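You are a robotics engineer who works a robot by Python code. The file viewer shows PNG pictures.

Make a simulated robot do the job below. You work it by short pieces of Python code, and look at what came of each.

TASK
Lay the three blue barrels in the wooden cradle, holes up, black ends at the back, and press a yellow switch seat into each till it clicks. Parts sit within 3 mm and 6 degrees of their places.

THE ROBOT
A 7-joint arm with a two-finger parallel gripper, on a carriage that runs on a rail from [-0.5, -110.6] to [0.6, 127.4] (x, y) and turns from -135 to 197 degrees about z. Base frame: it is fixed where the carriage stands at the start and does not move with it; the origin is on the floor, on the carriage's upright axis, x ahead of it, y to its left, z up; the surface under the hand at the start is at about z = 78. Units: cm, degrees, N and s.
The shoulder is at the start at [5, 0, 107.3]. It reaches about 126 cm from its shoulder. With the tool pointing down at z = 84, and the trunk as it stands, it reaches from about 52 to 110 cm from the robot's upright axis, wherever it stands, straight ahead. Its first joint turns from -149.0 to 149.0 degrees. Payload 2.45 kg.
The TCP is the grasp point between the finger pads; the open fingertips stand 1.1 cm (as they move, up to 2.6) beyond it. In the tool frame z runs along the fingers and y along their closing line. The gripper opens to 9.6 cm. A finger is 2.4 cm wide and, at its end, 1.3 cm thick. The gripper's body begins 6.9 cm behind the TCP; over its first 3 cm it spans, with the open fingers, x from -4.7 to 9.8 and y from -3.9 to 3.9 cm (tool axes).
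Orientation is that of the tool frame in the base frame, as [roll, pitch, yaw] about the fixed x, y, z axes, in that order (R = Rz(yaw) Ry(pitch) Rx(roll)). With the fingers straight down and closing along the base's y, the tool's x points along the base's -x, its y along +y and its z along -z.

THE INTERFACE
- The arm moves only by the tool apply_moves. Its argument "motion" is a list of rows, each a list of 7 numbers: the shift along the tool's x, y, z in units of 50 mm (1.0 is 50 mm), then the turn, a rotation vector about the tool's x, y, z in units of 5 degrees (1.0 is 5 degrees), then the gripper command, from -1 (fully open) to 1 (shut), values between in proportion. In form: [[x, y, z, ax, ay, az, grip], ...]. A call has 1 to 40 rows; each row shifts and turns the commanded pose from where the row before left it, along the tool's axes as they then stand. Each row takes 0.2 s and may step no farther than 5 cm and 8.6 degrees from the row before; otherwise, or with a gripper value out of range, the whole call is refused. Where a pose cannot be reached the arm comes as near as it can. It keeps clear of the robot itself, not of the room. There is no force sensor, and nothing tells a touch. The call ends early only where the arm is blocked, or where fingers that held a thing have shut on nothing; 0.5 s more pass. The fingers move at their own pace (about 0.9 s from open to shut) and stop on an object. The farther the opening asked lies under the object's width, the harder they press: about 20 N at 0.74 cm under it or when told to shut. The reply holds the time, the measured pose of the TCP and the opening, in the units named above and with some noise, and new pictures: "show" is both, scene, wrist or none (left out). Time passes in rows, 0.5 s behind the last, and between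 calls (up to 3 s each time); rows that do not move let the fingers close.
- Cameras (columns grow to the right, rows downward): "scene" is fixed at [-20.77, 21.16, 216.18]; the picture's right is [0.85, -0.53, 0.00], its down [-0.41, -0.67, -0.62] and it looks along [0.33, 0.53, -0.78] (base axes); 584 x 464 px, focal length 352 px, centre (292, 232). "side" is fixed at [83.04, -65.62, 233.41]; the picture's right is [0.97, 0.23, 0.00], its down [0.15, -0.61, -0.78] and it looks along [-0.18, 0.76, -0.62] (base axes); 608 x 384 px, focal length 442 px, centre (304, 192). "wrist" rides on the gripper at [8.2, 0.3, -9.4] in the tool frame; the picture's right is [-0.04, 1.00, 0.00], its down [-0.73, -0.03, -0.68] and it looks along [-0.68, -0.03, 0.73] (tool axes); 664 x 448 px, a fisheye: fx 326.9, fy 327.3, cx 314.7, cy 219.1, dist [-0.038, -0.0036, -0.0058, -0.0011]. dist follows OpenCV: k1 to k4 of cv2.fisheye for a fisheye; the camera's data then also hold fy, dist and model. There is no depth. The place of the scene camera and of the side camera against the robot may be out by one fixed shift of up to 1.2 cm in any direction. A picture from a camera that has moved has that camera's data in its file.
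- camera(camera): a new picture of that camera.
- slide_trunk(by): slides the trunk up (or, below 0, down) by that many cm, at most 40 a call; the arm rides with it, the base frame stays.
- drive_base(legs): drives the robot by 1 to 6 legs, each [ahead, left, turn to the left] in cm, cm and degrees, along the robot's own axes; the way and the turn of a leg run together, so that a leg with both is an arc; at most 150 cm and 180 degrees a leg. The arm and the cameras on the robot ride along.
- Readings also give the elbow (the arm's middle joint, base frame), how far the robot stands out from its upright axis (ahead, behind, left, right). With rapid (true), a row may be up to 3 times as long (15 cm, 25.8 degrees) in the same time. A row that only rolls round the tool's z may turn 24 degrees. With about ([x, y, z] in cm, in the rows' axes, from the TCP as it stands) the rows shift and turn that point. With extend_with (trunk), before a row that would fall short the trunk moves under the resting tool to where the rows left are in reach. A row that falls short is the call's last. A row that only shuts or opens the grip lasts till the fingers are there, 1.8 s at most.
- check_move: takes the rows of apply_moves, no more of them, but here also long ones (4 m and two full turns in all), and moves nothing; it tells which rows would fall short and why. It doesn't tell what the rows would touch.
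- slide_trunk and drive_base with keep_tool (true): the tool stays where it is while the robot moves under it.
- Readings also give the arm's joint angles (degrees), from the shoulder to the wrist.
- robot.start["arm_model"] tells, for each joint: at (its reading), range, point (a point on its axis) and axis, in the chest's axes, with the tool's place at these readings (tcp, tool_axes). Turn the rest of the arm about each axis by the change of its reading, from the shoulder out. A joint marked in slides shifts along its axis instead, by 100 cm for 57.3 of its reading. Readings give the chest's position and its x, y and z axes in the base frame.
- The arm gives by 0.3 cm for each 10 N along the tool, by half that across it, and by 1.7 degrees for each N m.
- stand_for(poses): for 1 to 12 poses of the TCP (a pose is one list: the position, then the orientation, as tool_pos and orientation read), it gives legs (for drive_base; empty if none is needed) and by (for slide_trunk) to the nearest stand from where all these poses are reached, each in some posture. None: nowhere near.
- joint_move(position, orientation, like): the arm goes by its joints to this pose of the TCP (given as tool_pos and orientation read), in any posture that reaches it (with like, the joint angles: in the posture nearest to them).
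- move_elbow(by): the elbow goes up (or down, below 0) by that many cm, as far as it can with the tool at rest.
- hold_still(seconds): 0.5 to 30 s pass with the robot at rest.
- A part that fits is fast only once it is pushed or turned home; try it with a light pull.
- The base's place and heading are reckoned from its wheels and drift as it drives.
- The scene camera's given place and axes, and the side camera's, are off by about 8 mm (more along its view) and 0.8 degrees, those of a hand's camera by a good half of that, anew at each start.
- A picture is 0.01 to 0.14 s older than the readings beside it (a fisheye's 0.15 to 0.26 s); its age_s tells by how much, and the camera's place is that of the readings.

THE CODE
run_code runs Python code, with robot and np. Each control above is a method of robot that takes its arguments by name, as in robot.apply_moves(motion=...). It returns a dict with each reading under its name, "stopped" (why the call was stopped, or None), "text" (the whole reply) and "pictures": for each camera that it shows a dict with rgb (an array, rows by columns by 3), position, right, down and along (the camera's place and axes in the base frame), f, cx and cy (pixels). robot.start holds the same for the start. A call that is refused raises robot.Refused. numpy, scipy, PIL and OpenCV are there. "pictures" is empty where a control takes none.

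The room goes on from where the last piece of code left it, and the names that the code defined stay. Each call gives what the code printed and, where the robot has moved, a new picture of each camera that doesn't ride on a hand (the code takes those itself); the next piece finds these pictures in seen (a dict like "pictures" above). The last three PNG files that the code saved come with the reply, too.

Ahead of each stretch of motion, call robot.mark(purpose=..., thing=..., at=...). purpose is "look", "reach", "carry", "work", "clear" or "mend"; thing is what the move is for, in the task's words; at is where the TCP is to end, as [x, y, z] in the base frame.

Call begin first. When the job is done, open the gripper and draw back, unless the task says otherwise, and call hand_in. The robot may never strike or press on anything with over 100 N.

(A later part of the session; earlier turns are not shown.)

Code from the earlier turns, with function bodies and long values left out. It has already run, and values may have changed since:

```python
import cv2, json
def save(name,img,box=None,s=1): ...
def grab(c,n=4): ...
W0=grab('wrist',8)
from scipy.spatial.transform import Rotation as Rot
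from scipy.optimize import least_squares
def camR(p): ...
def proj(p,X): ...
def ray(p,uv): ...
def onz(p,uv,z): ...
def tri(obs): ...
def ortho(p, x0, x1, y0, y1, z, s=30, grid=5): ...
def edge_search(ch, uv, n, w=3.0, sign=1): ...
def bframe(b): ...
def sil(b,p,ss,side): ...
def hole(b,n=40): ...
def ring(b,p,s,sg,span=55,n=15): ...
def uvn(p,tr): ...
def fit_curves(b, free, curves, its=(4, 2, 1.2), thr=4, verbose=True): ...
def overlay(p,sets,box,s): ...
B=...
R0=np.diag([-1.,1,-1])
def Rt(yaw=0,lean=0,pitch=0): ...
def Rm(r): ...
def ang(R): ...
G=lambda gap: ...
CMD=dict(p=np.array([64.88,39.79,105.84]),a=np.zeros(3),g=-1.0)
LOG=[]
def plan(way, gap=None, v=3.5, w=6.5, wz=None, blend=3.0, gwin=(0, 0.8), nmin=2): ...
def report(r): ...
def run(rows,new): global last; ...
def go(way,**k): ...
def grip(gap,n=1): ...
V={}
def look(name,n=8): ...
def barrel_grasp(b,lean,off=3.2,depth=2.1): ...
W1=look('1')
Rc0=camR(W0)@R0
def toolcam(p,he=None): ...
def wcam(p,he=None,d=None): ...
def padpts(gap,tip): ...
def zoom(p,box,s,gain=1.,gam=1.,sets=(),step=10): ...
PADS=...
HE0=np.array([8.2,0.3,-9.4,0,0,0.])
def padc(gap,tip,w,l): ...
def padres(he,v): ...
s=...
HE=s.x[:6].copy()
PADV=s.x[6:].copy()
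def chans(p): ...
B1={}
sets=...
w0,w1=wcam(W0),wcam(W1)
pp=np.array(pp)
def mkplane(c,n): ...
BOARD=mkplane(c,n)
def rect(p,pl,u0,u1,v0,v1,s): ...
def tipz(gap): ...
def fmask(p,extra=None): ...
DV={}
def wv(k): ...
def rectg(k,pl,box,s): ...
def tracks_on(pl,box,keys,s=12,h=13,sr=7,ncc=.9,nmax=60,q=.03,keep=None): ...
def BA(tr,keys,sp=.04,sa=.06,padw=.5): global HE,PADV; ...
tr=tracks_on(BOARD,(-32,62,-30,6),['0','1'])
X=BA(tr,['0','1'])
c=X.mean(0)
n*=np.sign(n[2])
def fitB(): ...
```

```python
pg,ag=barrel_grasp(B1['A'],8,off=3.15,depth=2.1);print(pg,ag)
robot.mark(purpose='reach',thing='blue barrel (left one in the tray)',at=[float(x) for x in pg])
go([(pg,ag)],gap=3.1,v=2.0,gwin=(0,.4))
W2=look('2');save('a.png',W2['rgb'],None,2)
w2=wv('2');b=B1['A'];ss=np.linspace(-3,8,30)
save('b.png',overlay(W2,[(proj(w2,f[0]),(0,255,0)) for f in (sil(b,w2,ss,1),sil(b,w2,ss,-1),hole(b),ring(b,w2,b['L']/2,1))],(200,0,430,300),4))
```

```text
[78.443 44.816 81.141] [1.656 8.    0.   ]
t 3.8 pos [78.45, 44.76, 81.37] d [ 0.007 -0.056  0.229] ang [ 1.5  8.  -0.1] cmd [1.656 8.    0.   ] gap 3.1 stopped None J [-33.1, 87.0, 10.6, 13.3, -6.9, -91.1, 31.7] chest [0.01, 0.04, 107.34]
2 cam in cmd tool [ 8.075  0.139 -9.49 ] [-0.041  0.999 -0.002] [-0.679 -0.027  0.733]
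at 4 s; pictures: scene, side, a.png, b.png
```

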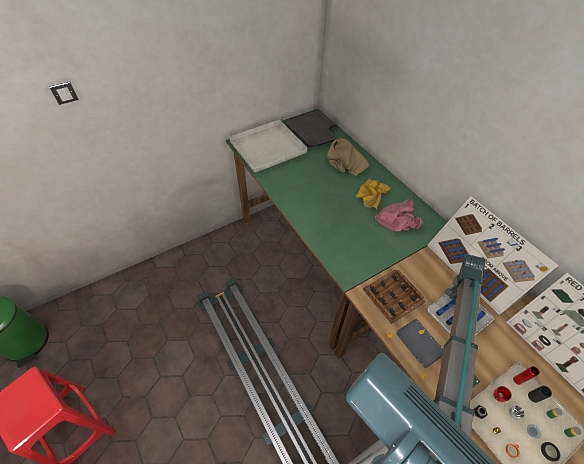

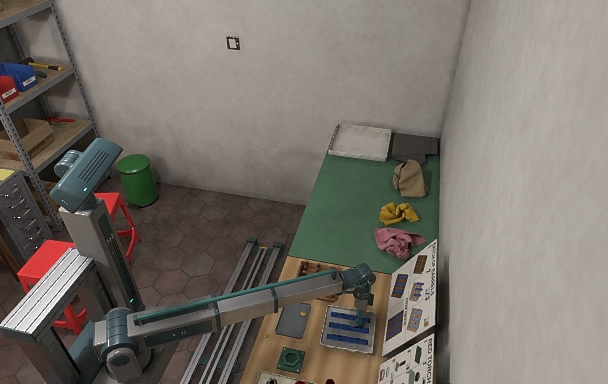

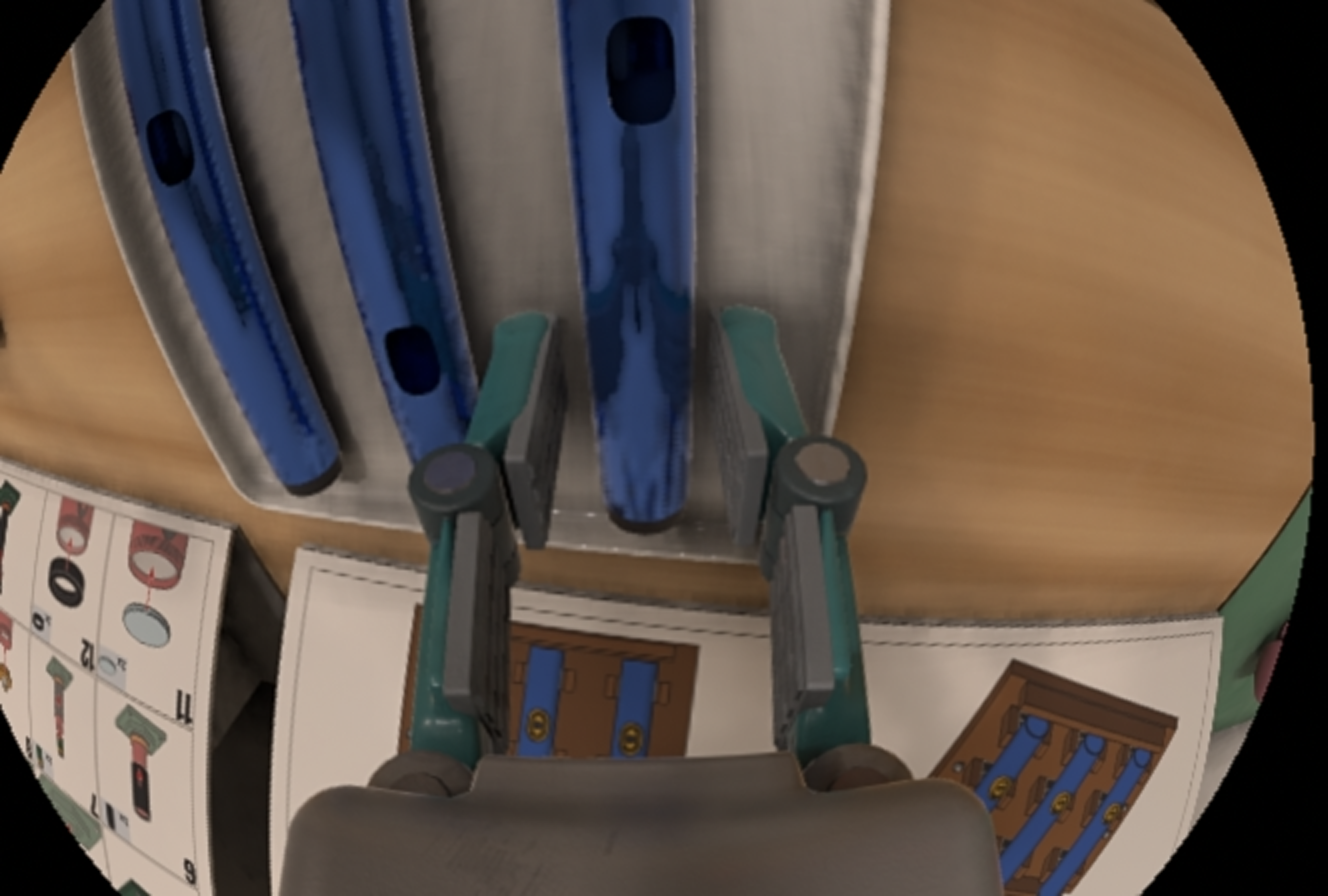

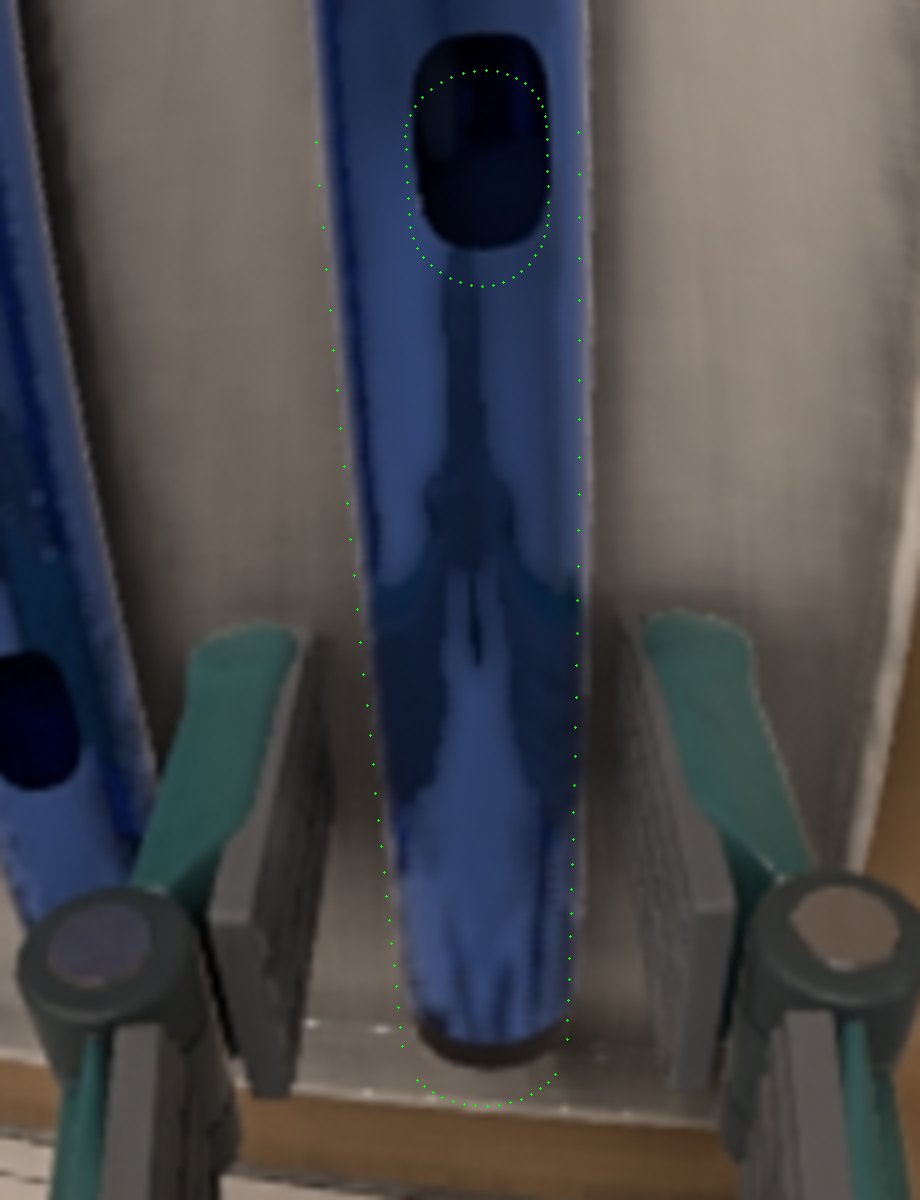

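```python
W2a=W2;W2=look('2');print(W2['age_s'],W2a['position'],W2['position'])
w2=wv('2');b=B1['A'];ss=np.linspace(-3,8,30)
save('b.png',overlay(W2,[(proj(w2,f[0]),(0,255,0)) for f in (sil(b,w2,ss,1),sil(b,w2,ss,-1),hole(b),ring(b,w2,b['L']/2,1),hole(B1['B']),hole(B1['C']))],(50,0,430,300),3))
print(np.abs(W2['rgb'].astype(float)-W2a['rgb']).mean())
```

```text
2 cam in cmd tool [ 8.075  0.139 -9.49 ] [-0.041  0.999 -0.002] [-0.679 -0.027  0.733]
0.206 [70.33 46.04 90.52] [70.33 46.04 90.52]
3.8811070173551347
at 4 s; pictures: b.png
```

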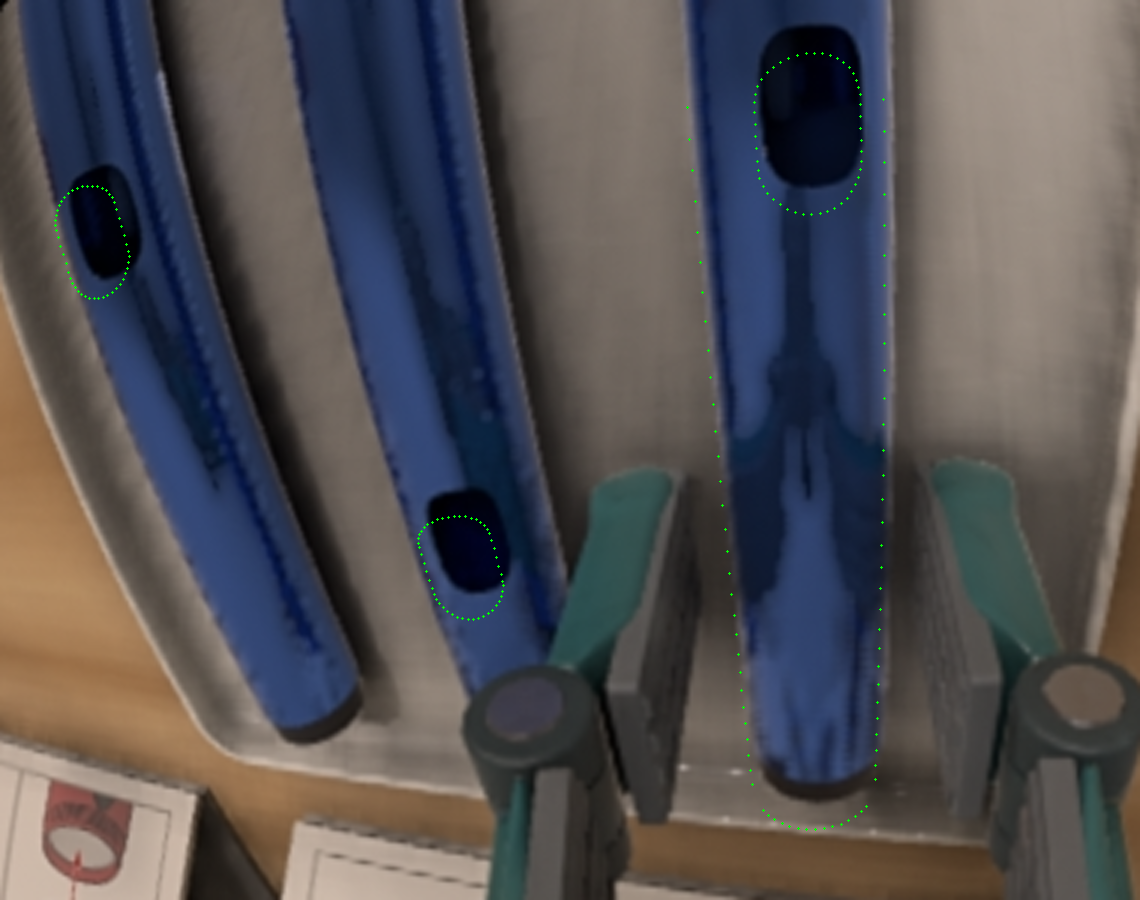

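```python
last=robot.hold_still(seconds=0.5);report(last)
W2=look('2')
w2=wv('2')
save('b.png',overlay(W2,[(proj(w2,f[0]),(0,255,0)) for f in (sil(b,w2,ss,1),sil(b,w2,ss,-1),hole(b),ring(b,w2,b['L']/2,1),hole(B1['B']),hole(B1['C']))],(50,0,430,300),3))
```

```text
t 4.3 pos [78.45, 44.75, 81.36] d [ 0.007 -0.066  0.219] ang [ 1.5  7.8 -0.1] cmd [1.656 8.    0.   ] gap 3.1 stopped None J [-33.1, 87.0, 10.5, 13.3, -6.7, -91.0, 31.7] chest [-0.0, 0.03, 107.33]
2 cam in cmd tool [ 8.233  0.183 -9.567] [-0.042  0.999 -0.005] [-0.679 -0.025  0.734]
at 4 s; pictures: scene, side, b.png
```

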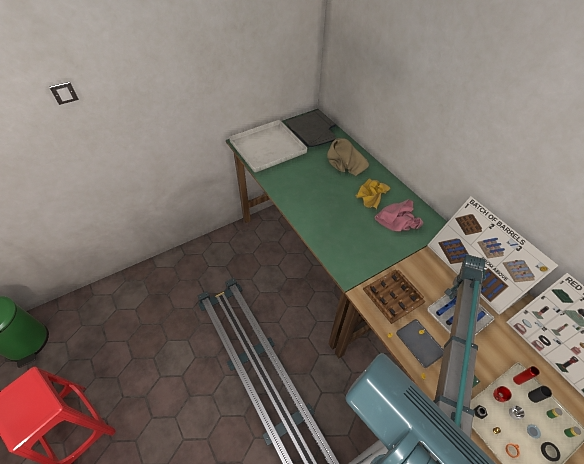

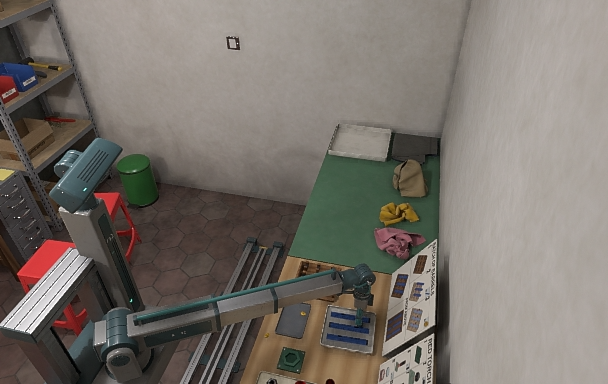

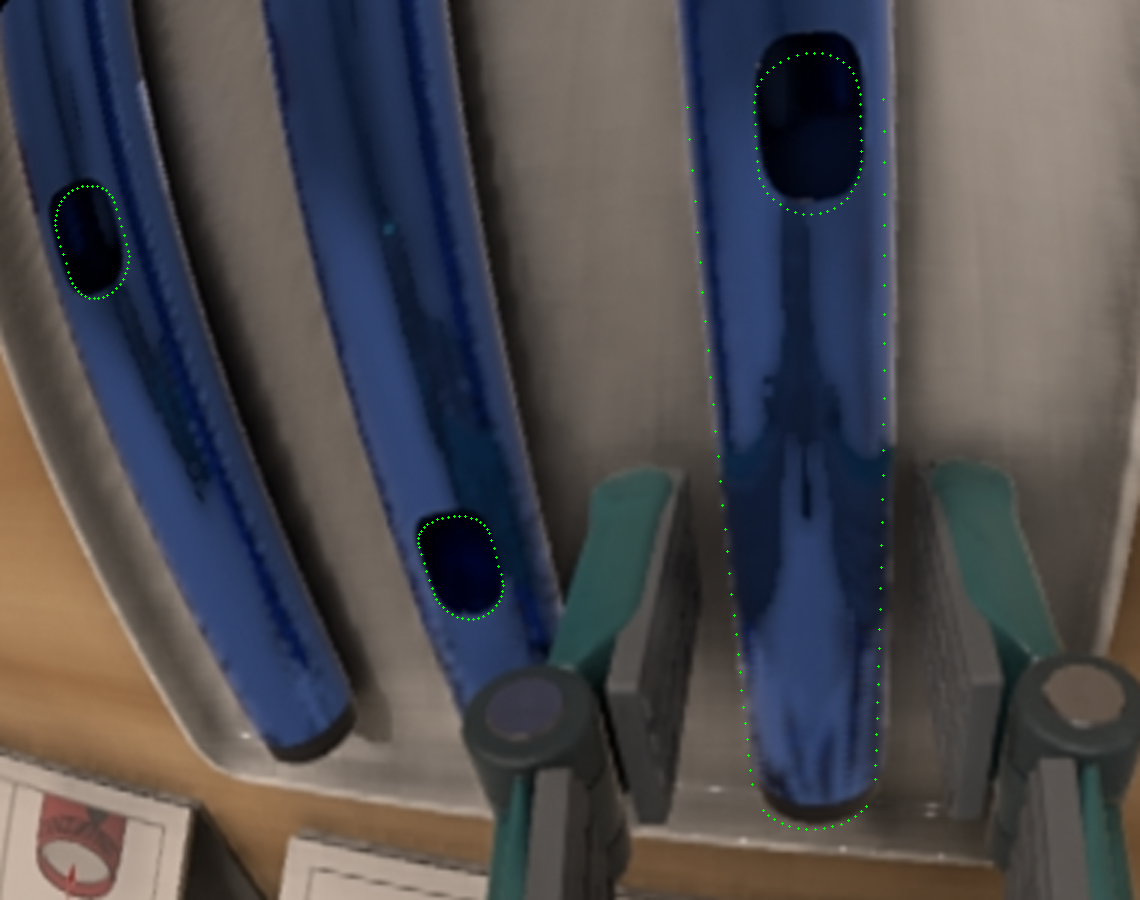

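```python
PRI={'1':[1,1,1,1,1,1],'2':[.08,.08,.08,.2,.2,.2]};MU={'2':np.array([0,-.05,.2,.2,0,0])}
def BA(tr,keys,sp=.04,sa=.08,padw=.5,verbose=True):
    global HE,PADV
    idx={k:np.array([i for i,t in enumerate(tr) if k in t[1]],int) for k in keys}
    uvs={k:np.array([tr[i][1][k] for i in idx[k]]).reshape(-1,2) for k in keys}
    X0=np.array([t[0] for t in tr])
    sg=np.array([PRI.get(k,[sp]*3+[sa]*3) for k in keys]);mu=np.array([MU.get(k,np.zeros(6)) for k in keys])
    def solve(v):
        cams={k:wcam(V[k],v[:6],v[12+6*i:18+6*i]) for i,k in enumerate(keys)}
        A=np.zeros((len(tr),3,3));b=np.zeros((len(tr),3))
        for k in keys:
            d=ray(cams[k],uvs[k]);w=1/np.sum((X0[idx[k]]-cams[k]['position'])**2,1)
            M=(np.eye(3)-d[:,:,None]*d[:,None,:])*w[:,None,None];A[idx[k]]+=M;b[idx[k]]+=M@cams[k]['position']
        X=np.linalg.solve(A,b[...,None])[...,0]
        return X,np.concatenate([(proj(cams[k],X[idx[k]])-uvs[k]).ravel() for k in keys])
    def res(v):
        r=solve(v)[1]/.3;r=np.sign(r)*np.sqrt(4*np.log1p(r*r/4))
        return np.r_[r,padw*padres(v[:6],v[6:12]),(v[:6]-HE0)/[.35,.35,.35,.35,.35,.35],((v[12:].reshape(-1,6)-mu)/sg).ravel()]
    s=least_squares(res,np.r_[HE,PADV,np.concatenate([DV.get(k,np.zeros(6)) for k in keys])],max_nfev=40)
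    HE=s.x[:6].copy();PADV=s.x[6:12].copy();X,r=solve(s.x)
    print('HE',HE,'+-',np.sqrt(np.diag(np.linalg.inv(s.jac.T@s.jac)))[:6],'pad',PADV,'n',len(tr),'mad',np.median(np.abs(r)))
    for i,k in enumerate(keys):
        DV[k]=s.x[12+6*i:18+6*i]
        if verbose: print(k,len(idx[k]),DV[k])
    return X
def holepts(k,b):
    w=wv(k);bb,_=fit_curves(b,['x','y'],[(w,hole,'b',1)],its=(7,3,2),verbose=False)
    c,R=bframe(bb);X=c+bb['hx']*R[:,0]+(bb['R']-.08)*R[:,2];return X,proj(w,X)
ks=['0','1','2']
for it in range(2):
    tr=tracks_on(BOARD,(-32,62,-30,6),ks,sr=10,ncc=.85,h=11)
    for n_ in B1:
        o={k:holepts(k,B1[n_]) for k in ks};tr.append((o['0'][0],{k:o[k][1] for k in ks}))
    X=BA(tr,ks);print(X[-3:])
def barrel_curves(w,ss,hl=True,black=False,openend=0):
    cv=[(w,lambda b:sil(b,w,ss,1),'r',1),(w,lambda b:sil(b,w,ss,-1),'r',1)]
    if hl: cv+=[(w,hole,'b',1)]
    if black: cv+=[(w,lambda b:ring(b,w,b['L']/2,1),'lum',1)]
    if openend: cv+=[(w,lambda b:ring(b,w,-b['L']/2,-1),'lum',openend)]
    return cv
for k in B1:
    s1=np.linspace(-3,6.5,30) if k!='B' else np.linspace(-2,3,20)
    cv=barrel_curves(wv('0'),np.linspace(-7,6.5,30),black=k!='B',openend=-1 if k!='B' else 1)+barrel_curves(wv('1'),s1,black=k!='B')+barrel_curves(wv('2'),s1,black=k!='B')
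    bb,obs=fit_curves(B1[k],['x','y','z'],cv,its=(7,4),verbose=False)
    B1[k],obs=fit_curves(bb,['x','y','z','yaw','R','roll','hx','hl','hw']+(['L'] if k!='B' else []),cv,its=(3,2,2))
```

```text
HE [ 7.994  0.188 -8.793 -0.009  0.146 -0.168] +- [0.071 0.04  0.122 0.145 0.174 0.185] pad [1.151 4.328 1.048 2.533 9.6   3.886] n 59 mad 0.0162927600397893
0 16 [ 0.01  -0.001  0.005  0.002 -0.044  0.022]
1 59 [-0.125 -0.005  0.159  0.024  0.392 -0.049]
2 53 [-0.037 -0.044  0.18   0.179  0.128 -0.166]
[[72.27  44.729 80.15 ]
 [78.19  39.783 80.306]
 [72.579 34.414 80.256]]
HE [ 7.994  0.188 -8.794 -0.009  0.149 -0.167] +- [0.071 0.04  0.123 0.146 0.175 0.186] pad [1.151 4.328 1.048 2.533 9.6   3.886] n 54 mad 0.01661628381172875
0 13 [ 0.01  -0.001  0.005  0.003 -0.042  0.023]
1 54 [-0.128 -0.008  0.158  0.019  0.376 -0.047]
2 51 [-0.037 -0.044  0.18   0.173  0.115 -0.168]
[[72.267 44.723 80.11 ]
 [78.187 39.784 80.308]
 [72.577 34.415 80.256]]
{'z': 79.322, 'R': 1.062, 'L': 16.015, 'hx': -2.771, 'hl': 0.924, 'hw': 0.546, 'pitch': 0.0, 'x': 75.037, 'y': 44.442, 'yaw': 1.844, 'roll': 23.143} mad 0.3 372
{'z': 79.374, 'R': 1.074, 'L': 16.3, 'hx': -3.029, 'hl': 0.908, 'hw': 0.528, 'pitch': 0.0, 'x': 75.177, 'y': 39.331, 'yaw': 181.906, 'roll': -20.569} mad 0.2 305
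{'z': 79.371, 'R': 1.062, 'L': 16.027, 'hx': -2.762, 'hl': 0.911, 'hw': 0.53, 'pitch': 0.0, 'x': 75.367, 'y': 34.054, 'yaw': 2.995, 'roll': 29.154} mad 0.2 389
at 4 s; pictures: none, as the robot has not moved
```

```python
_plan=plan
def go(way,settle=0,**k):
    rows,new=_plan(way,**k);rows+=[[0,0,0,0,0,0,new['g']]]*settle;return run(rows,new)
pg=CMD['p']-0.28*Rt(*CMD['a'])[:,2]
robot.mark(purpose='reach',thing='blue barrel (left one in the tray)',at=[float(x) for x in pg])
rows,new=plan([(pg,CMD['a'])],nmin=1);rows=[list(np.r_[np.sum(np.array(rows)[:,:6],0),CMD['g']])]
rows+=[[0,0,0,0,0,0,1.0]];new['g']=1.0
run([[float(x) for x in r] for r in rows],new)
W3=look('3');save('a.png',W3['rgb'],None,2)
save('b.png',np.hstack([rect(wv(k),BOARD,-3,9.5,-10,2.5,55) for k in ('0','1')]))
```

```text
t 5.2 pos [78.45, 44.75, 81.42] d [ 0.008 -0.105  0.001] ang [1.5 8.2 0.2] cmd [1.656 8.    0.   ] gap 2.19 stopped None J [-33.1, 87.0, 10.6, 13.4, -6.9, -91.5, 31.7] chest [0.03, 0.05, 107.32]
3 cam in cmd tool [ 8.19   0.261 -9.44 ] [-0.043  0.999  0.004] [-0.676 -0.032  0.736]
at 5 s; pictures: scene, side, a.png, b.png
```

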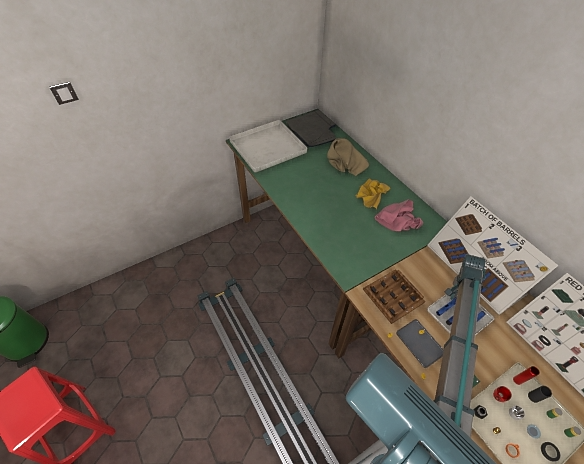

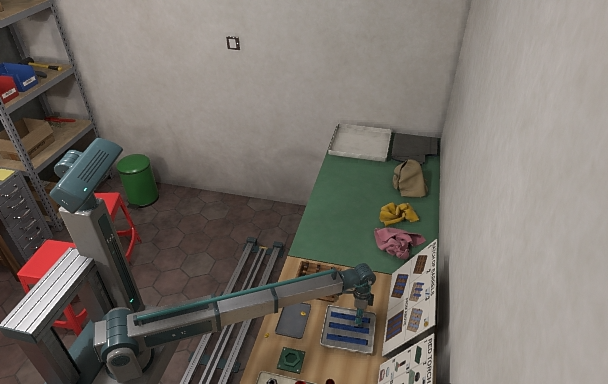

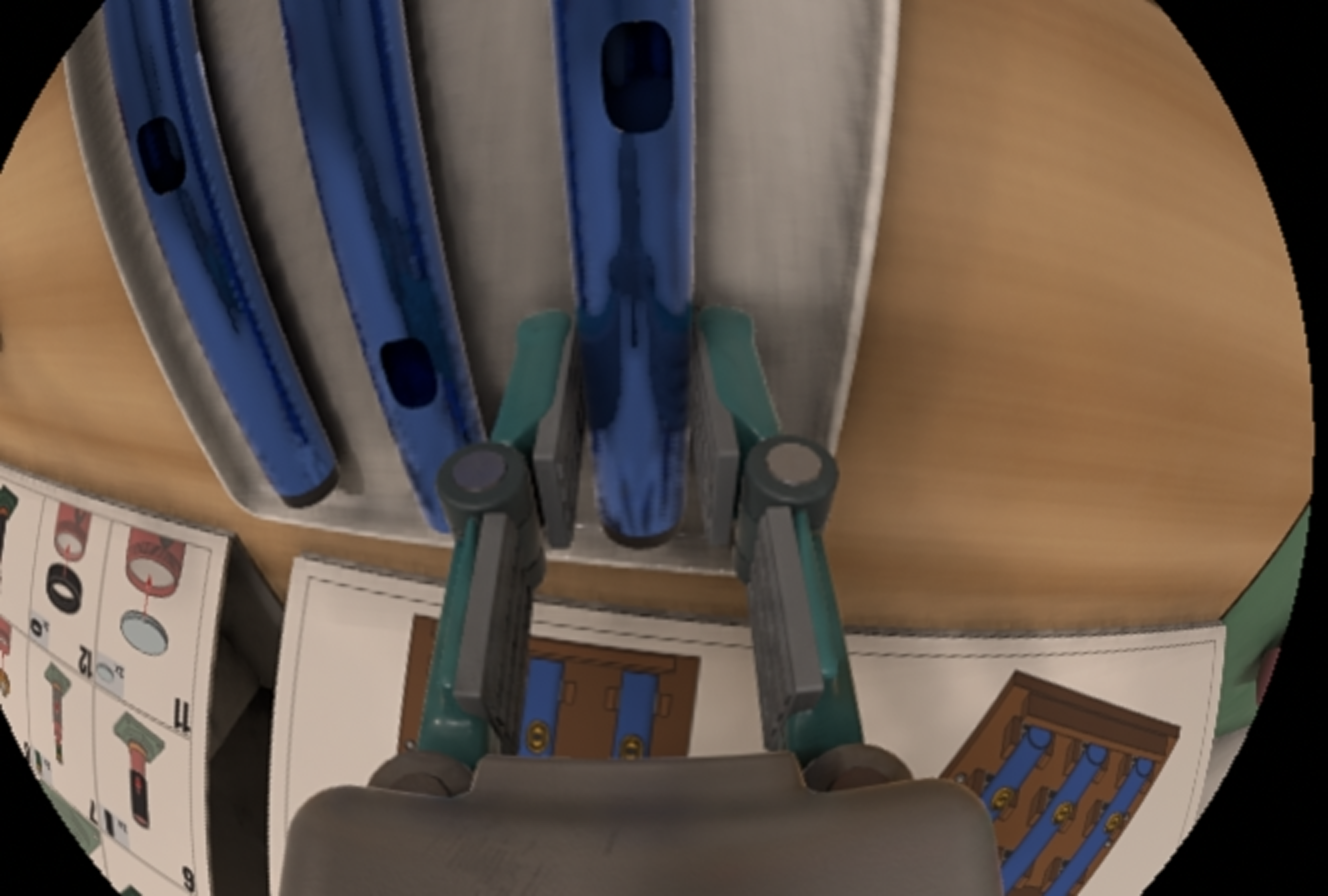

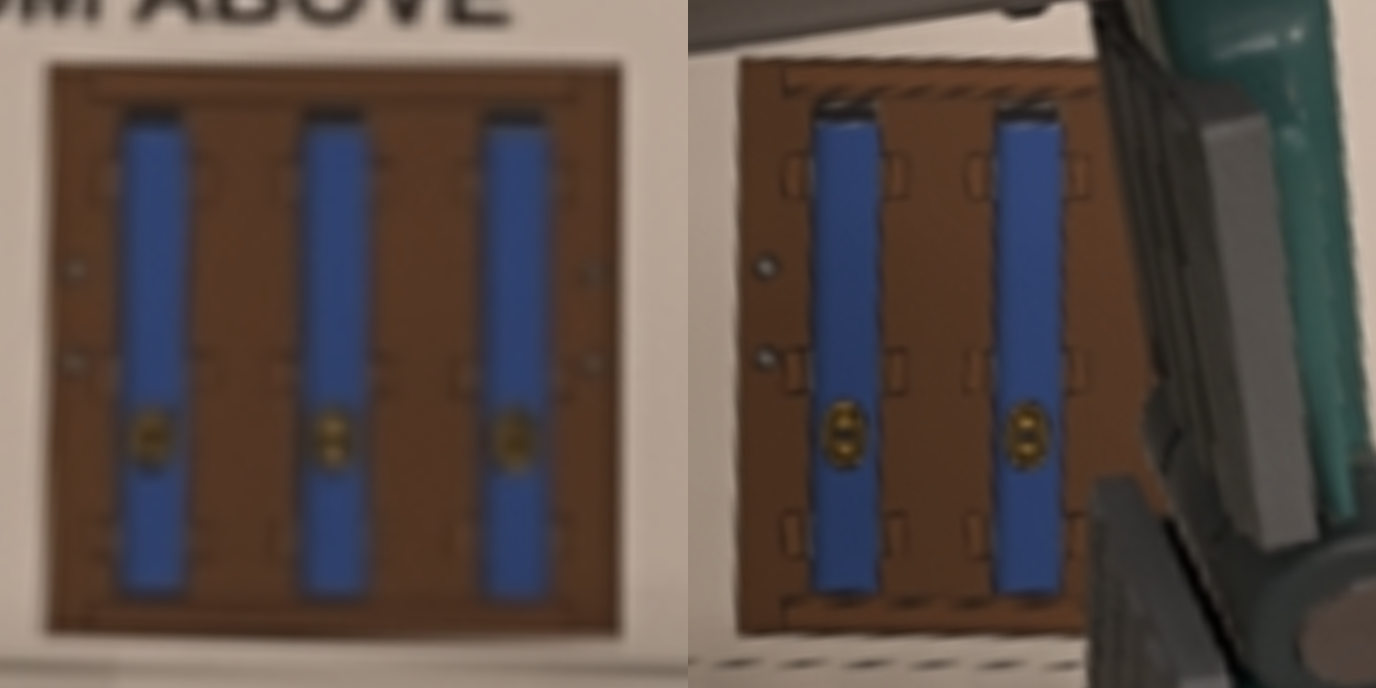

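```python
a1=np.array([0,-15,0.]);ct=np.array([3.4,0,2.1])
pt=np.array([57.3,66.2,88.0])-Rt(*a1)@ct
robot.mark(purpose='carry',thing='blue barrel to the left lane of the wooden cradle',at=[float(pt[0]),float(pt[1]),83.6])
go([(CMD['p']+[0,0,9.0],CMD['a']),(pt,a1)],blend=5,settle=3)
W4=look('4');save('a.png',W4['rgb'],None,2)
```

```text
t 8.3 pos [60.66, 65.65, 90.25] d [-0.04  -0.006  0.222] ang [  0.3 -15.    0.1] cmd [  0. -15.   0.] gap 2.19 stopped None J [-47.1, 92.6, 9.0, 11.6, 10.4, -81.8, 46.4] chest [0.03, 0.05, 107.33]
4 cam in cmd tool [ 8.2    0.298 -9.715] [-0.036  0.999  0.001] [-0.676 -0.025  0.736]
at 8 s; pictures: scene, side, a.png
```

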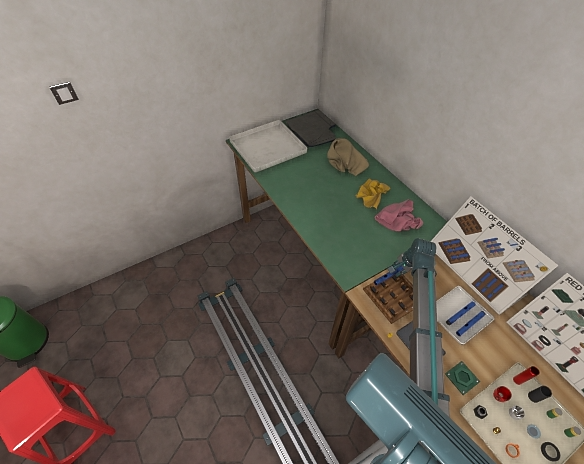

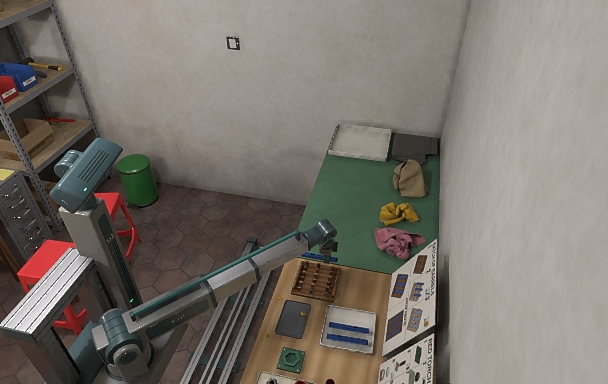

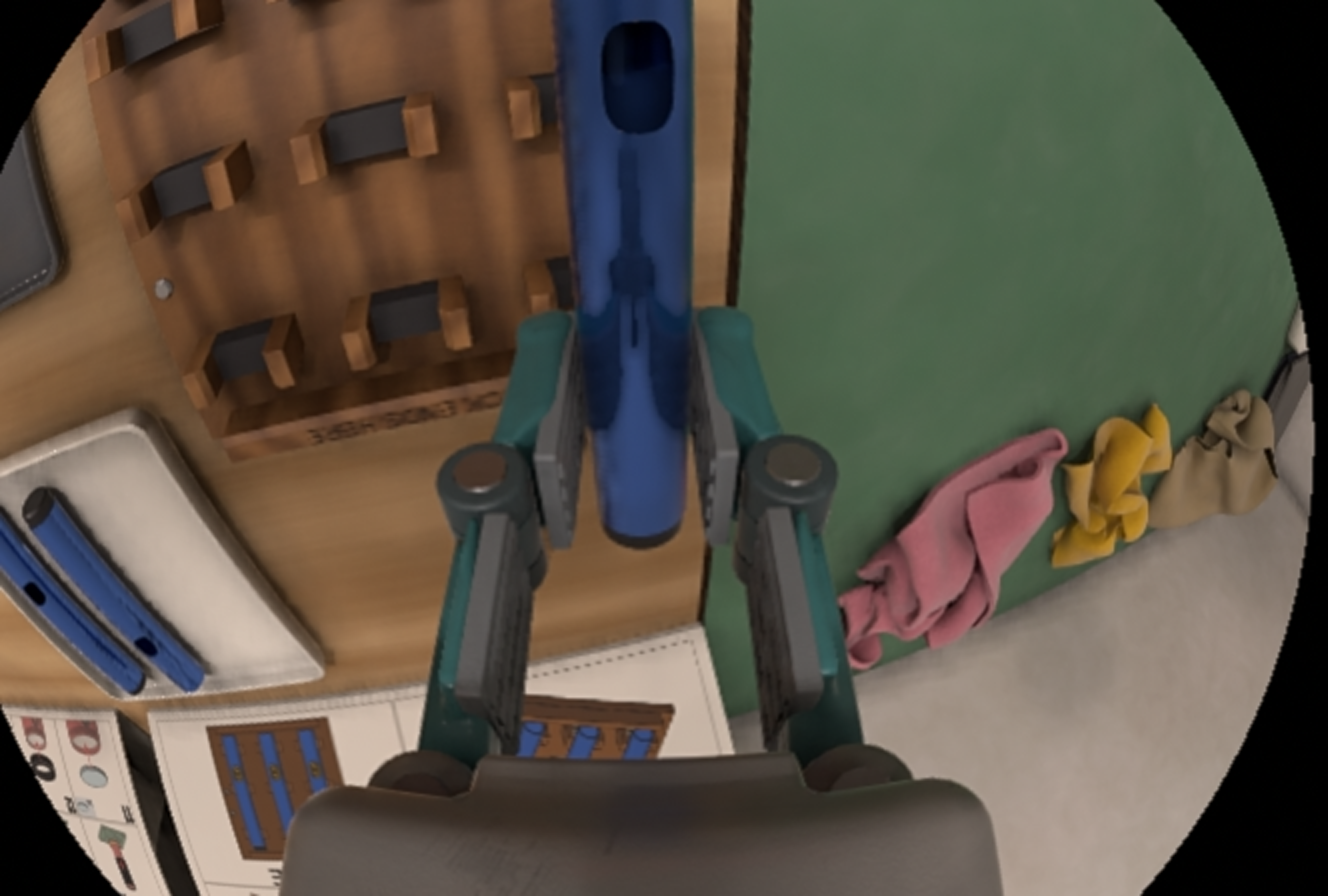

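```python
AM=robot.start['arm_model']
def fk(r):
    q=np.array(r['joint angles'])-AM['at'];p=np.array(AM['tcp'],float);R=np.array(AM['tool_axes'],float).T
    for i in range(6,-1,-1):
        a=np.array(AM['axis'][i]);o=np.array(AM['point'][i])
        if AM['slides'][i]: p=p+a*q[i]*100/57.3
        else:
            M=Rot.from_rotvec(a*q[i],degrees=True).as_matrix();p=o+M@(p-o);R=M@R
    return p+[0,0,r['chest position'][2]],R
for c,r in LOG:
    p,R=fk(r);print(p-c['p'],np.array(r['tool_pos'])-c['p'],ang(R)-c['a'],ang(Rm(r))-c['a'],r['robot x, y, heading'])
save('a.png',zoom(W4,(30,0,300,240),5,1.6))
save('b.png',zoom(W0,(405,0,570,100),8,1.6))
```

```text
[ 0.084  0.189 -0.065] [ 0.115  0.144 -0.091] [ 0.08  -0.021 -0.02 ] [ 0.005 -0.     0.   ] [-0.04, -0.2, -0.3]
[0.072 0.01  0.162] [ 0.007 -0.056  0.229] [-0.13   0.023 -0.139] [-0.156 -0.    -0.1  ] [-0.04, -0.2, -0.3]
[ 0.092 -0.016 -0.133] [ 0.008 -0.105  0.001] [-0.178  0.233  0.197] [-0.156  0.2    0.2  ] [-0.04, -0.2, -0.3]
[-0.05  -0.075  0.097] [-0.04  -0.006  0.222] [0.212 0.026 0.166] [ 0.3 -0.   0.1] [-0.04, -0.2, -0.3]
at 8 s; pictures: a.png, b.png
```

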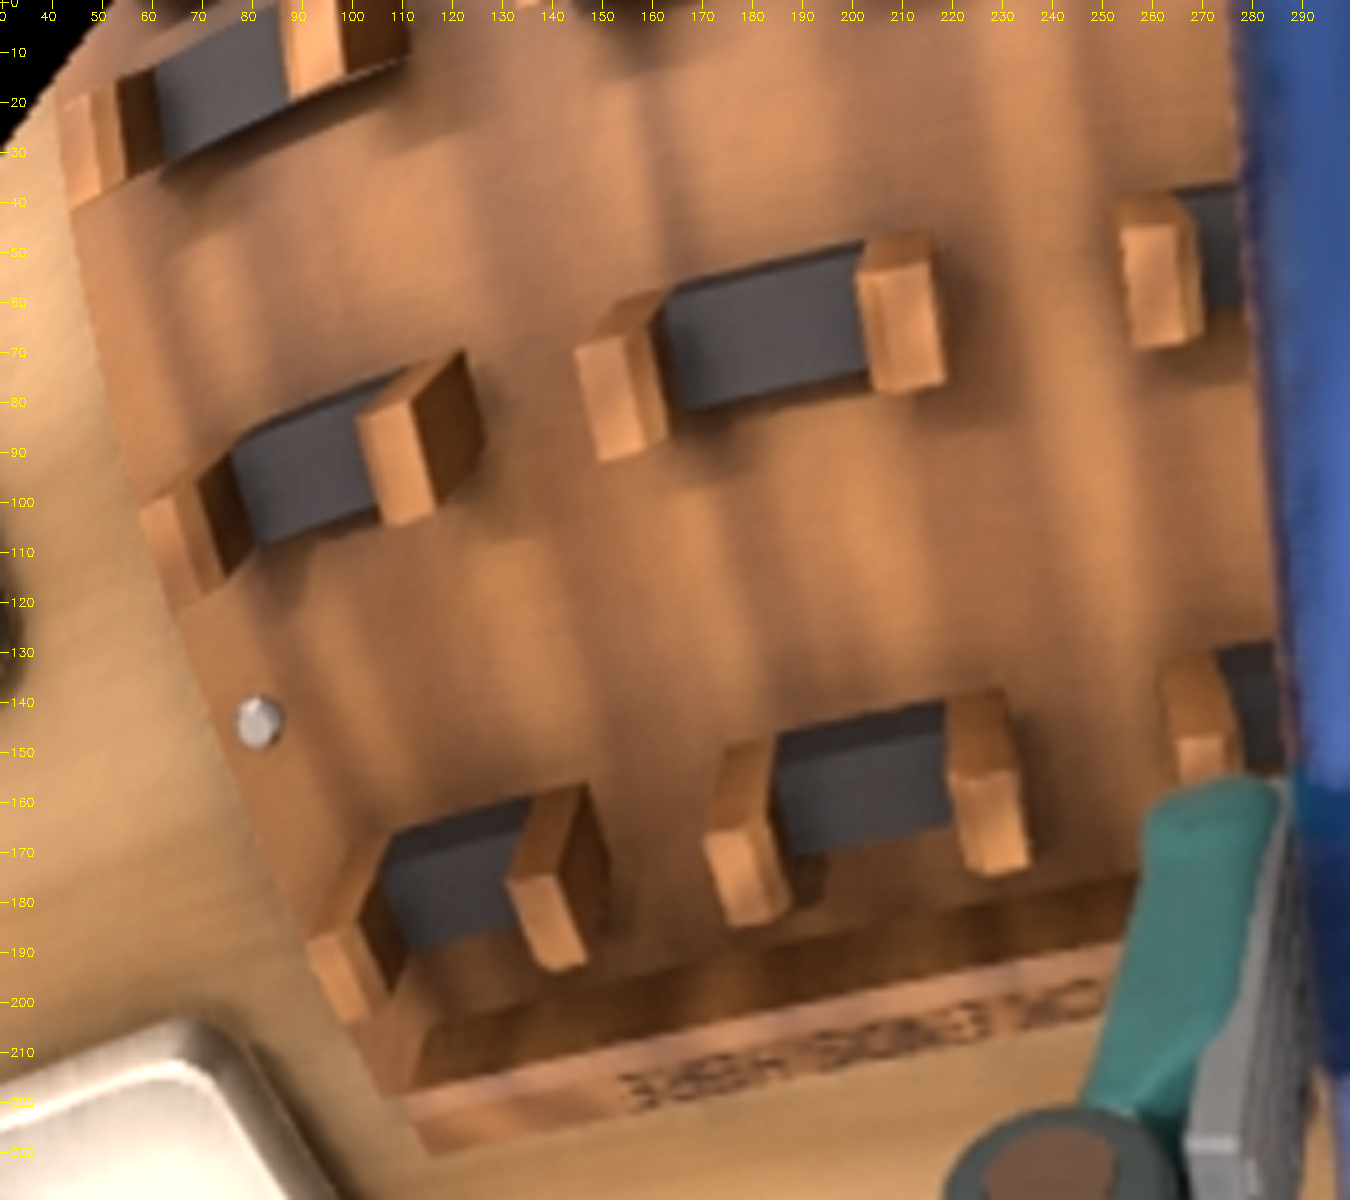

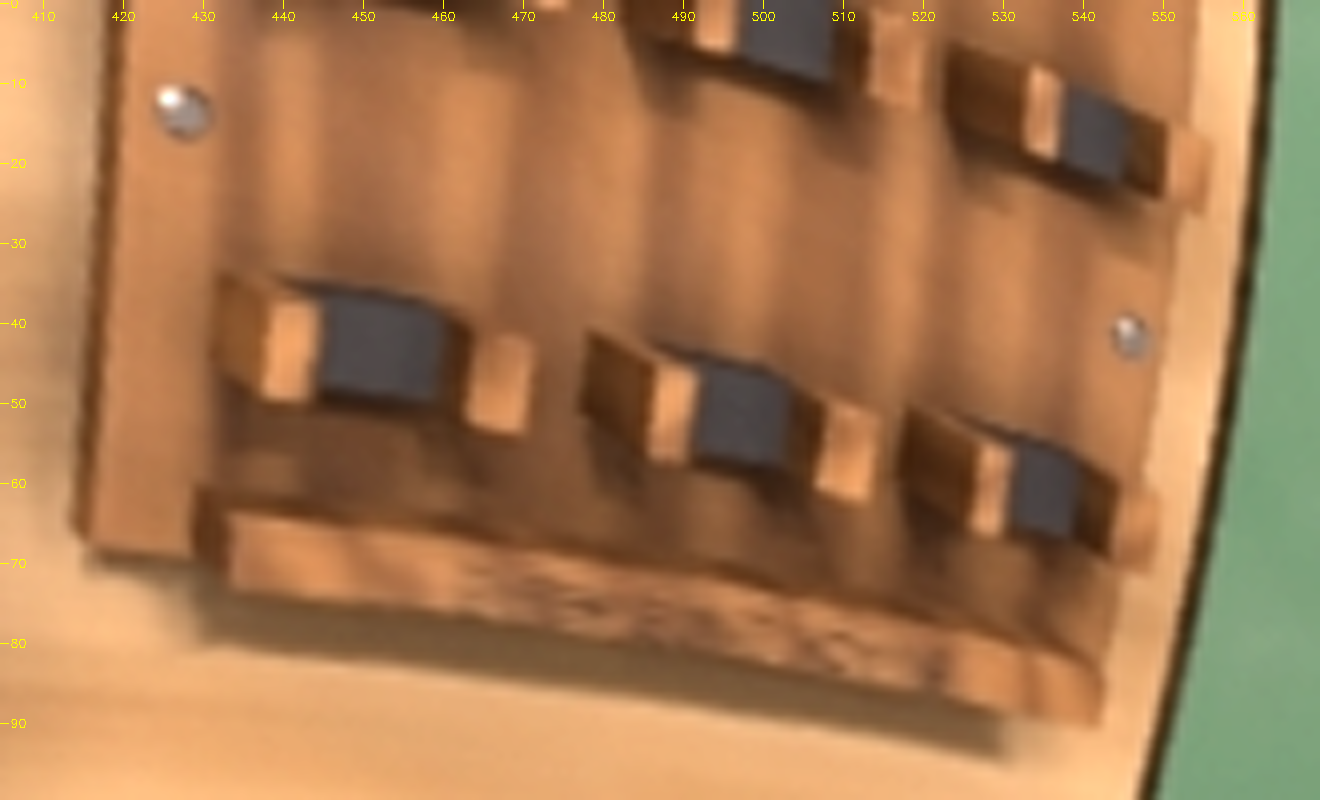

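```python
W4['held']=np.array([[x,y,z] for x in(-4.8,8) for y in(-1.2,1.2) for z in(1,3.2)])
MAN={'screw':((81.3,143.8),(427.5,13.5)),'wf':((110.8,218),(433.2,63.3)),'wb':((115.5,231),(433.3,73)),
 'b1+f':((140.3,173.8),(471.3,42.2)),'b1+b':((147.3,192.7),(470.3,54.3)),'b2-f':((170,166.8),(486.5,45)),'b2-b':((175,185),(485.3,57)),
 'b2+f':((232,152.8),(514.5,51.5)),'b2+b':((235.7,172.7),(513,63)),'b3-f':((264.3,147),(527,54.3)),
 'm3-f':((253.3,44.7),(533.5,7)),'m3-b':((256.3,69.5),(532.3,18.3)),'m2+f':((215,51),(520.3,2.5)),'m2+b':((218.8,76),(519.3,13.7)),'m2-b':((149,92.3),(491.2,5.3))}
def setmu(k,f=.6):
    p=V[k];r=p['read'];R=Rt(*p['cmd']['a']);pf,Rf=fk(r)
    d=np.mean([np.array(r['tool_pos']),pf,p['position']-Rm(r)@HE0[:3]],0)-p['cmd']['p']
    Rc=camR(p).T@Rc0;a=Rot.from_matrix(Rc@R.T).as_rotvec(degrees=True)
    MU[k]=np.r_[d*f,a];PRI[k]=[.06]*3+[.06]*3;print(k,'mu',d,a)
for k in('2','4'): setmu(k)
ks=['0','1','2','4'];DV['4']=MU['4'].copy()
extra=tr[-3:]+[(tri([(wv('4'),np.array(a)),(wv('0'),np.array(b))])[0],{'4':np.array(a),'0':np.array(b)}) for a,b in MAN.values()]
tr=tracks_on(BOARD,(-32,62,-30,6),ks,sr=10,ncc=.85,h=11)+extra
X=BA(tr,ks)
for n_,x,t in zip(MAN,X[-15:],tr[-15:]): print(n_,x,[np.round(proj(wv(k),x)-t[1][k],1) for k in t[1]])
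def inhand(p,b0):
    t=toolcam(p);q=dict(t)
    # express in an upright hand frame (R0 applied)
    for k in('position','right','down','along'): q[k]=R0@t[k]
    off=-b0['x']
    ss=np.r_[np.linspace(off-6.6,off-1.6,30),np.linspace(off+1.5,6.8,14)]
    cv=barrel_curves(q,ss,black=True)
    b,_=fit_curves(b0,['x','y','z'],cv,its=(8,4),verbose=False)
    b,obs=fit_curves(b,['x','y','z','yaw','pitch','roll','hl','hw'],cv,its=(3,2,2))
    return b,overlay(p,[(proj(q,fn(b)[0]),(0,255,0)) for _,fn,_,_,_ in obs],(240,0,400,290),4)
for Rr in (1.05,1.1):
    hA,im=inhand(W4,dict(B1['A'],x=-3.4,y=0,z=-2.1,yaw=0,roll=15,R=Rr,L=16.03,hx=-2.8))
save('a.png',im)
```

```text
2 mu [-0.032 -0.051  0.186] [ 0.388  0.011 -0.133]
4 mu [-0.039 -0.041  0.203] [0.082 0.174 0.267]
HE [ 8.008  0.193 -8.807  0.06   0.106 -0.208] +- [0.067 0.032 0.116 0.116 0.137 0.127] pad [1.152 4.33  1.037 2.522 9.607 3.889] n 75 mad 0.02082681791090124
0 32 [-0.006  0.005 -0.001  0.046 -0.017  0.006]
1 57 [-0.112  0.007  0.082  0.181  0.283  0.007]
2 53 [-0.005 -0.021  0.08   0.356  0.033 -0.115]
4 27 [-0.023 -0.046  0.155  0.076  0.156  0.242]
screw [60.078 51.987 78.908] [array([-0., -0.]), array([0., 0.])]
wf [65.739 52.576 80.448] [array([-0.1, -0.1]), array([0.1, 0.2])]
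wb [66.79  52.579 80.75 ] [array([0., 0.]), array([-0. , -0.1])]
b1+f [62.407 56.564 81.244] [array([0., 0.]), array([-0., -0.])]
b1+b [63.85  56.572 81.333] [array([0., 0.]), array([-0. , -0.1])]
b2-f [62.452 58.607 81.193] [array([-0.1, -0.2]), array([0.2, 0.4])]
b2-b [63.837 58.565 81.249] [array([0.2, 0.2]), array([-0.2, -0.5])]
b2+f [62.454 62.621 81.165] [array([-0., -0.]), array([0., 0.])]
b2+b [63.913 62.606 81.209] [array([0.1, 0.1]), array([-0.1, -0.3])]
b3-f [62.455 64.625 81.183] [array([-0.2, -0.2]), array([0.3, 0.6])]
m3-f [56.003 64.686 81.256] [array([-0.1, -0.1]), array([0.1, 0.3])]
m3-b [57.506 64.72  81.12 ] [array([0., 0.]), array([-0. , -0.1])]
m2+f [55.997 62.646 81.22 ] [array([0., 0.]), array([-0., -0.])]
m2+b [57.479 62.648 81.18 ] [array([0., 0.]), array([-0. , -0.1])]
m2-b [57.434 58.64  81.252] [array([0.1, 0.1]), array([-0.1, -0.2])]
{'z': -1.579, 'R': 1.05, 'L': 16.03, 'hx': -2.8, 'hl': 0.889, 'hw': 0.508, 'pitch': 2.393, 'x': -3.504, 'y': 0.02, 'yaw': -0.09, 'roll': 11.838} mad 0.3 153
{'z': -2.056, 'R': 1.1, 'L': 16.03, 'hx': -2.8, 'hl': 0.934, 'hw': 0.538, 'pitch': 0.072, 'x': -3.361, 'y': 0.013, 'yaw': -0.078, 'roll': 11.857} mad 0.2 153
at 8 s; pictures: a.png
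```

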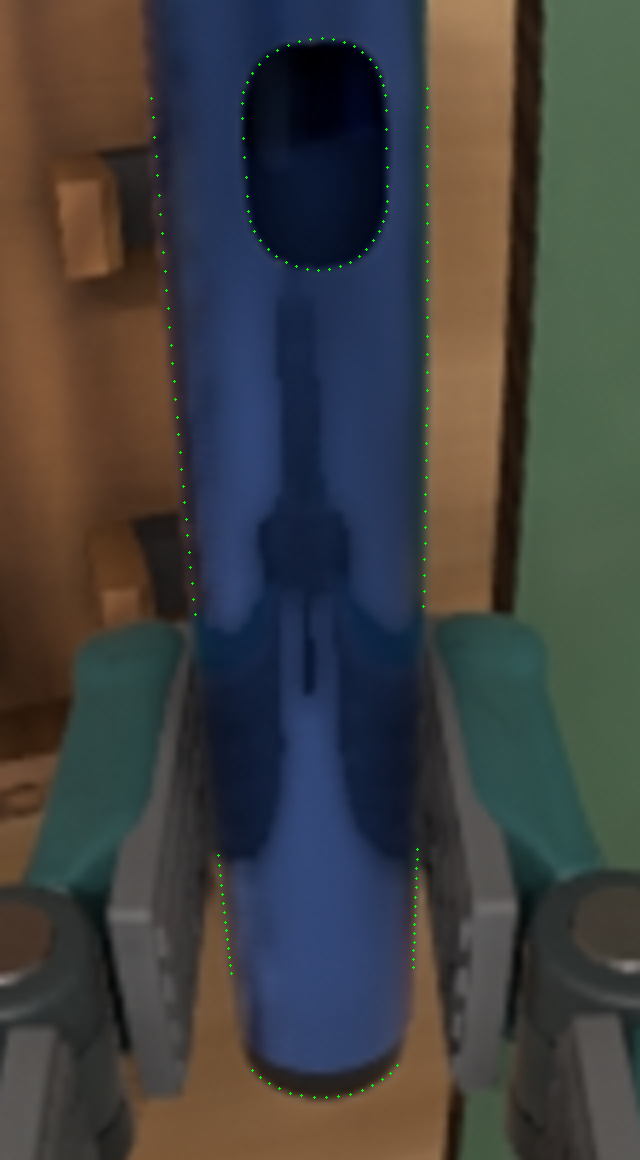

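```python
CR=dict(x=57.53,y=60.63,yaw=-.3,sp=6.0,xb=5.6,xm=-.8,xf=-6.1,hl=.72,wo=2.0,wi=1.2,wt=1.45,zt=81.2,zp=79.6,zb=78.8,xw=8.22,zw=80.6)
def cw(c,P):
    R=Rot.from_euler('z',c['yaw'],degrees=True).as_matrix();return np.asarray(P,float)@R.T+[c['x'],c['y'],0]
def seg(c,A,Bb,nrm,n=6):
    t=np.linspace(.18,.82,n)[:,None];A=np.array(A,float);Bb=np.array(Bb,float);P=A+(Bb-A)*t
    return cw(c,P),cw(c,P+.05*np.array(nrm)),cw(c,P+.02*(Bb-A))
def cradle_pts(c):
    o=[]
    for l in(-1,0,1):
        for xs in(c['xb'],c['xm'],c['xf']):
            y=l*c['sp']
            for s in(-1,1):
                o+=[seg(c,[xs-c['hl'],y+s*c['wo'],c['zt']],[xs+c['hl'],y+s*c['wo'],c['zt']],[0,s,0])[0]]
                o+=[seg(c,[xs+s*c['hl'],y-c['wi'],c['zp']],[xs+s*c['hl'],y+c['wi'],c['zp']],[s,0,0])[0]]
                o+=[seg(c,[xs-c['hl'],y+s*c['wi'],c['zp']],[xs+c['hl'],y+s*c['wi'],c['zp']],[0,s,0])[0]]
                for s2 in(-1,1): o+=[seg(c,[xs+s2*c['hl'],y+s*c['wo'],c['zt']],[xs+s2*c['hl'],y+s*c['wt'],c['zt']],[s2,0,0],3)[0]]
    for s in(-1,1):
        for z in(c['zw'],c['zb']): o+=[seg(c,[s*c['xw'],-12,z],[s*c['xw'],12,z],[1,0,0],40)[0]]
    return np.vstack(o)
w4=wv('4');w0=wv('0')
print(tri([(w4,np.array([220,164.])),(w0,np.array([502.5,58]))]),tri([(w4,np.array([218,145.5])),(w0,np.array([503.8,47]))]))
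cv=[]
def add(w,f,ch,sg): cv.append((w,f,ch,sg))
for w,items in((w4,[(-1,'xb'),(0,'xb'),(-1,'xm'),(0,'xm')]),(w0,[(-1,'xb'),(0,'xb'),(1,'xb'),(1,'xm')])):
    for l,xs in items:
        for s in(-1,1):
            if not(w is w4 and l==-1 and s==-1) and not(w is w0 and l==1 and s==1):
                add(w,lambda c,l=l,xs=xs,s=s:seg(c,[c[xs]-c['hl'],l*c['sp']+s*c['wo'],c['zt']],[c[xs]+c['hl'],l*c['sp']+s*c['wo'],c['zt']],[0,s,0]),'r',-1)
                for s2 in(-1,1): add(w,lambda c,l=l,xs=xs,s=s,s2=s2:seg(c,[c[xs]+s2*c['hl'],l*c['sp']+s*c['wo'],c['zt']],[c[xs]+s2*c['hl'],l*c['sp']+s*c['wt'],c['zt']],[s2,0,0],3),'r',-1)
        s=-1 if w is w4 else 1
        add(w,lambda c,l=l,xs=xs,s=s:seg(c,[c[xs]-c['hl'],l*c['sp']+s*c['wi'],c['zp']],[c[xs]+c['hl'],l*c['sp']+s*c['wi'],c['zp']],[0,s,0]),'b',-1)
        for s2 in(-1,1): add(w,lambda c,l=l,xs=xs,s=s,s2=s2:seg(c,[c[xs]+s2*c['hl'],l*c['sp']+s*c['wi'],c['zp']],[c[xs]+s2*c['hl'],l*c['sp']-s*.3,c['zp']],[s2,0,0]),'b',-1)
add(w4,lambda c:seg(c,[c['xw'],-9,c['zw']],[c['xw'],4,c['zw']],[1,0,0],20),'r',1)
add(w0,lambda c:seg(c,[c['xw'],-10,c['zw']],[c['xw'],10,c['zw']],[1,0,0],20),'r',1)
add(w4,lambda c:seg(c,[c['xw'],-9,c['zb']],[c['xw'],4,c['zb']],[1,0,0],20),'b',-1)
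CR,obs=fit_curves(CR,['x','y','yaw','sp','xm','hl','wo','wi','zt','zp','zb','xw','zw'],cv,its=(3,2,1.5),thr=2)
save('a.png',zoom(W4,(30,0,300,240),5,1.6,sets=[(proj(w4,cradle_pts(CR)),(0,255,0))]))
```

```text
(array([63.774, 61.663, 80.08 ]), [array([0.56, 0.78]), array([-0.23, -0.49])]) (array([62.404, 61.762, 79.926]), [array([0., 0.]), array([-0., -0.])])
{'x': 57.564, 'y': 60.64, 'yaw': -0.431, 'sp': 6.023, 'xb': 5.6, 'xm': -0.823, 'xf': -6.1, 'hl': 0.708, 'wo': 1.988, 'wi': 1.184, 'wt': 1.45, 'zt': 81.239, 'zp': 79.859, 'zb': 78.953, 'xw': 8.204, 'zw': 80.567} mad 0.11 343
at 8 s; pictures: a.png
```

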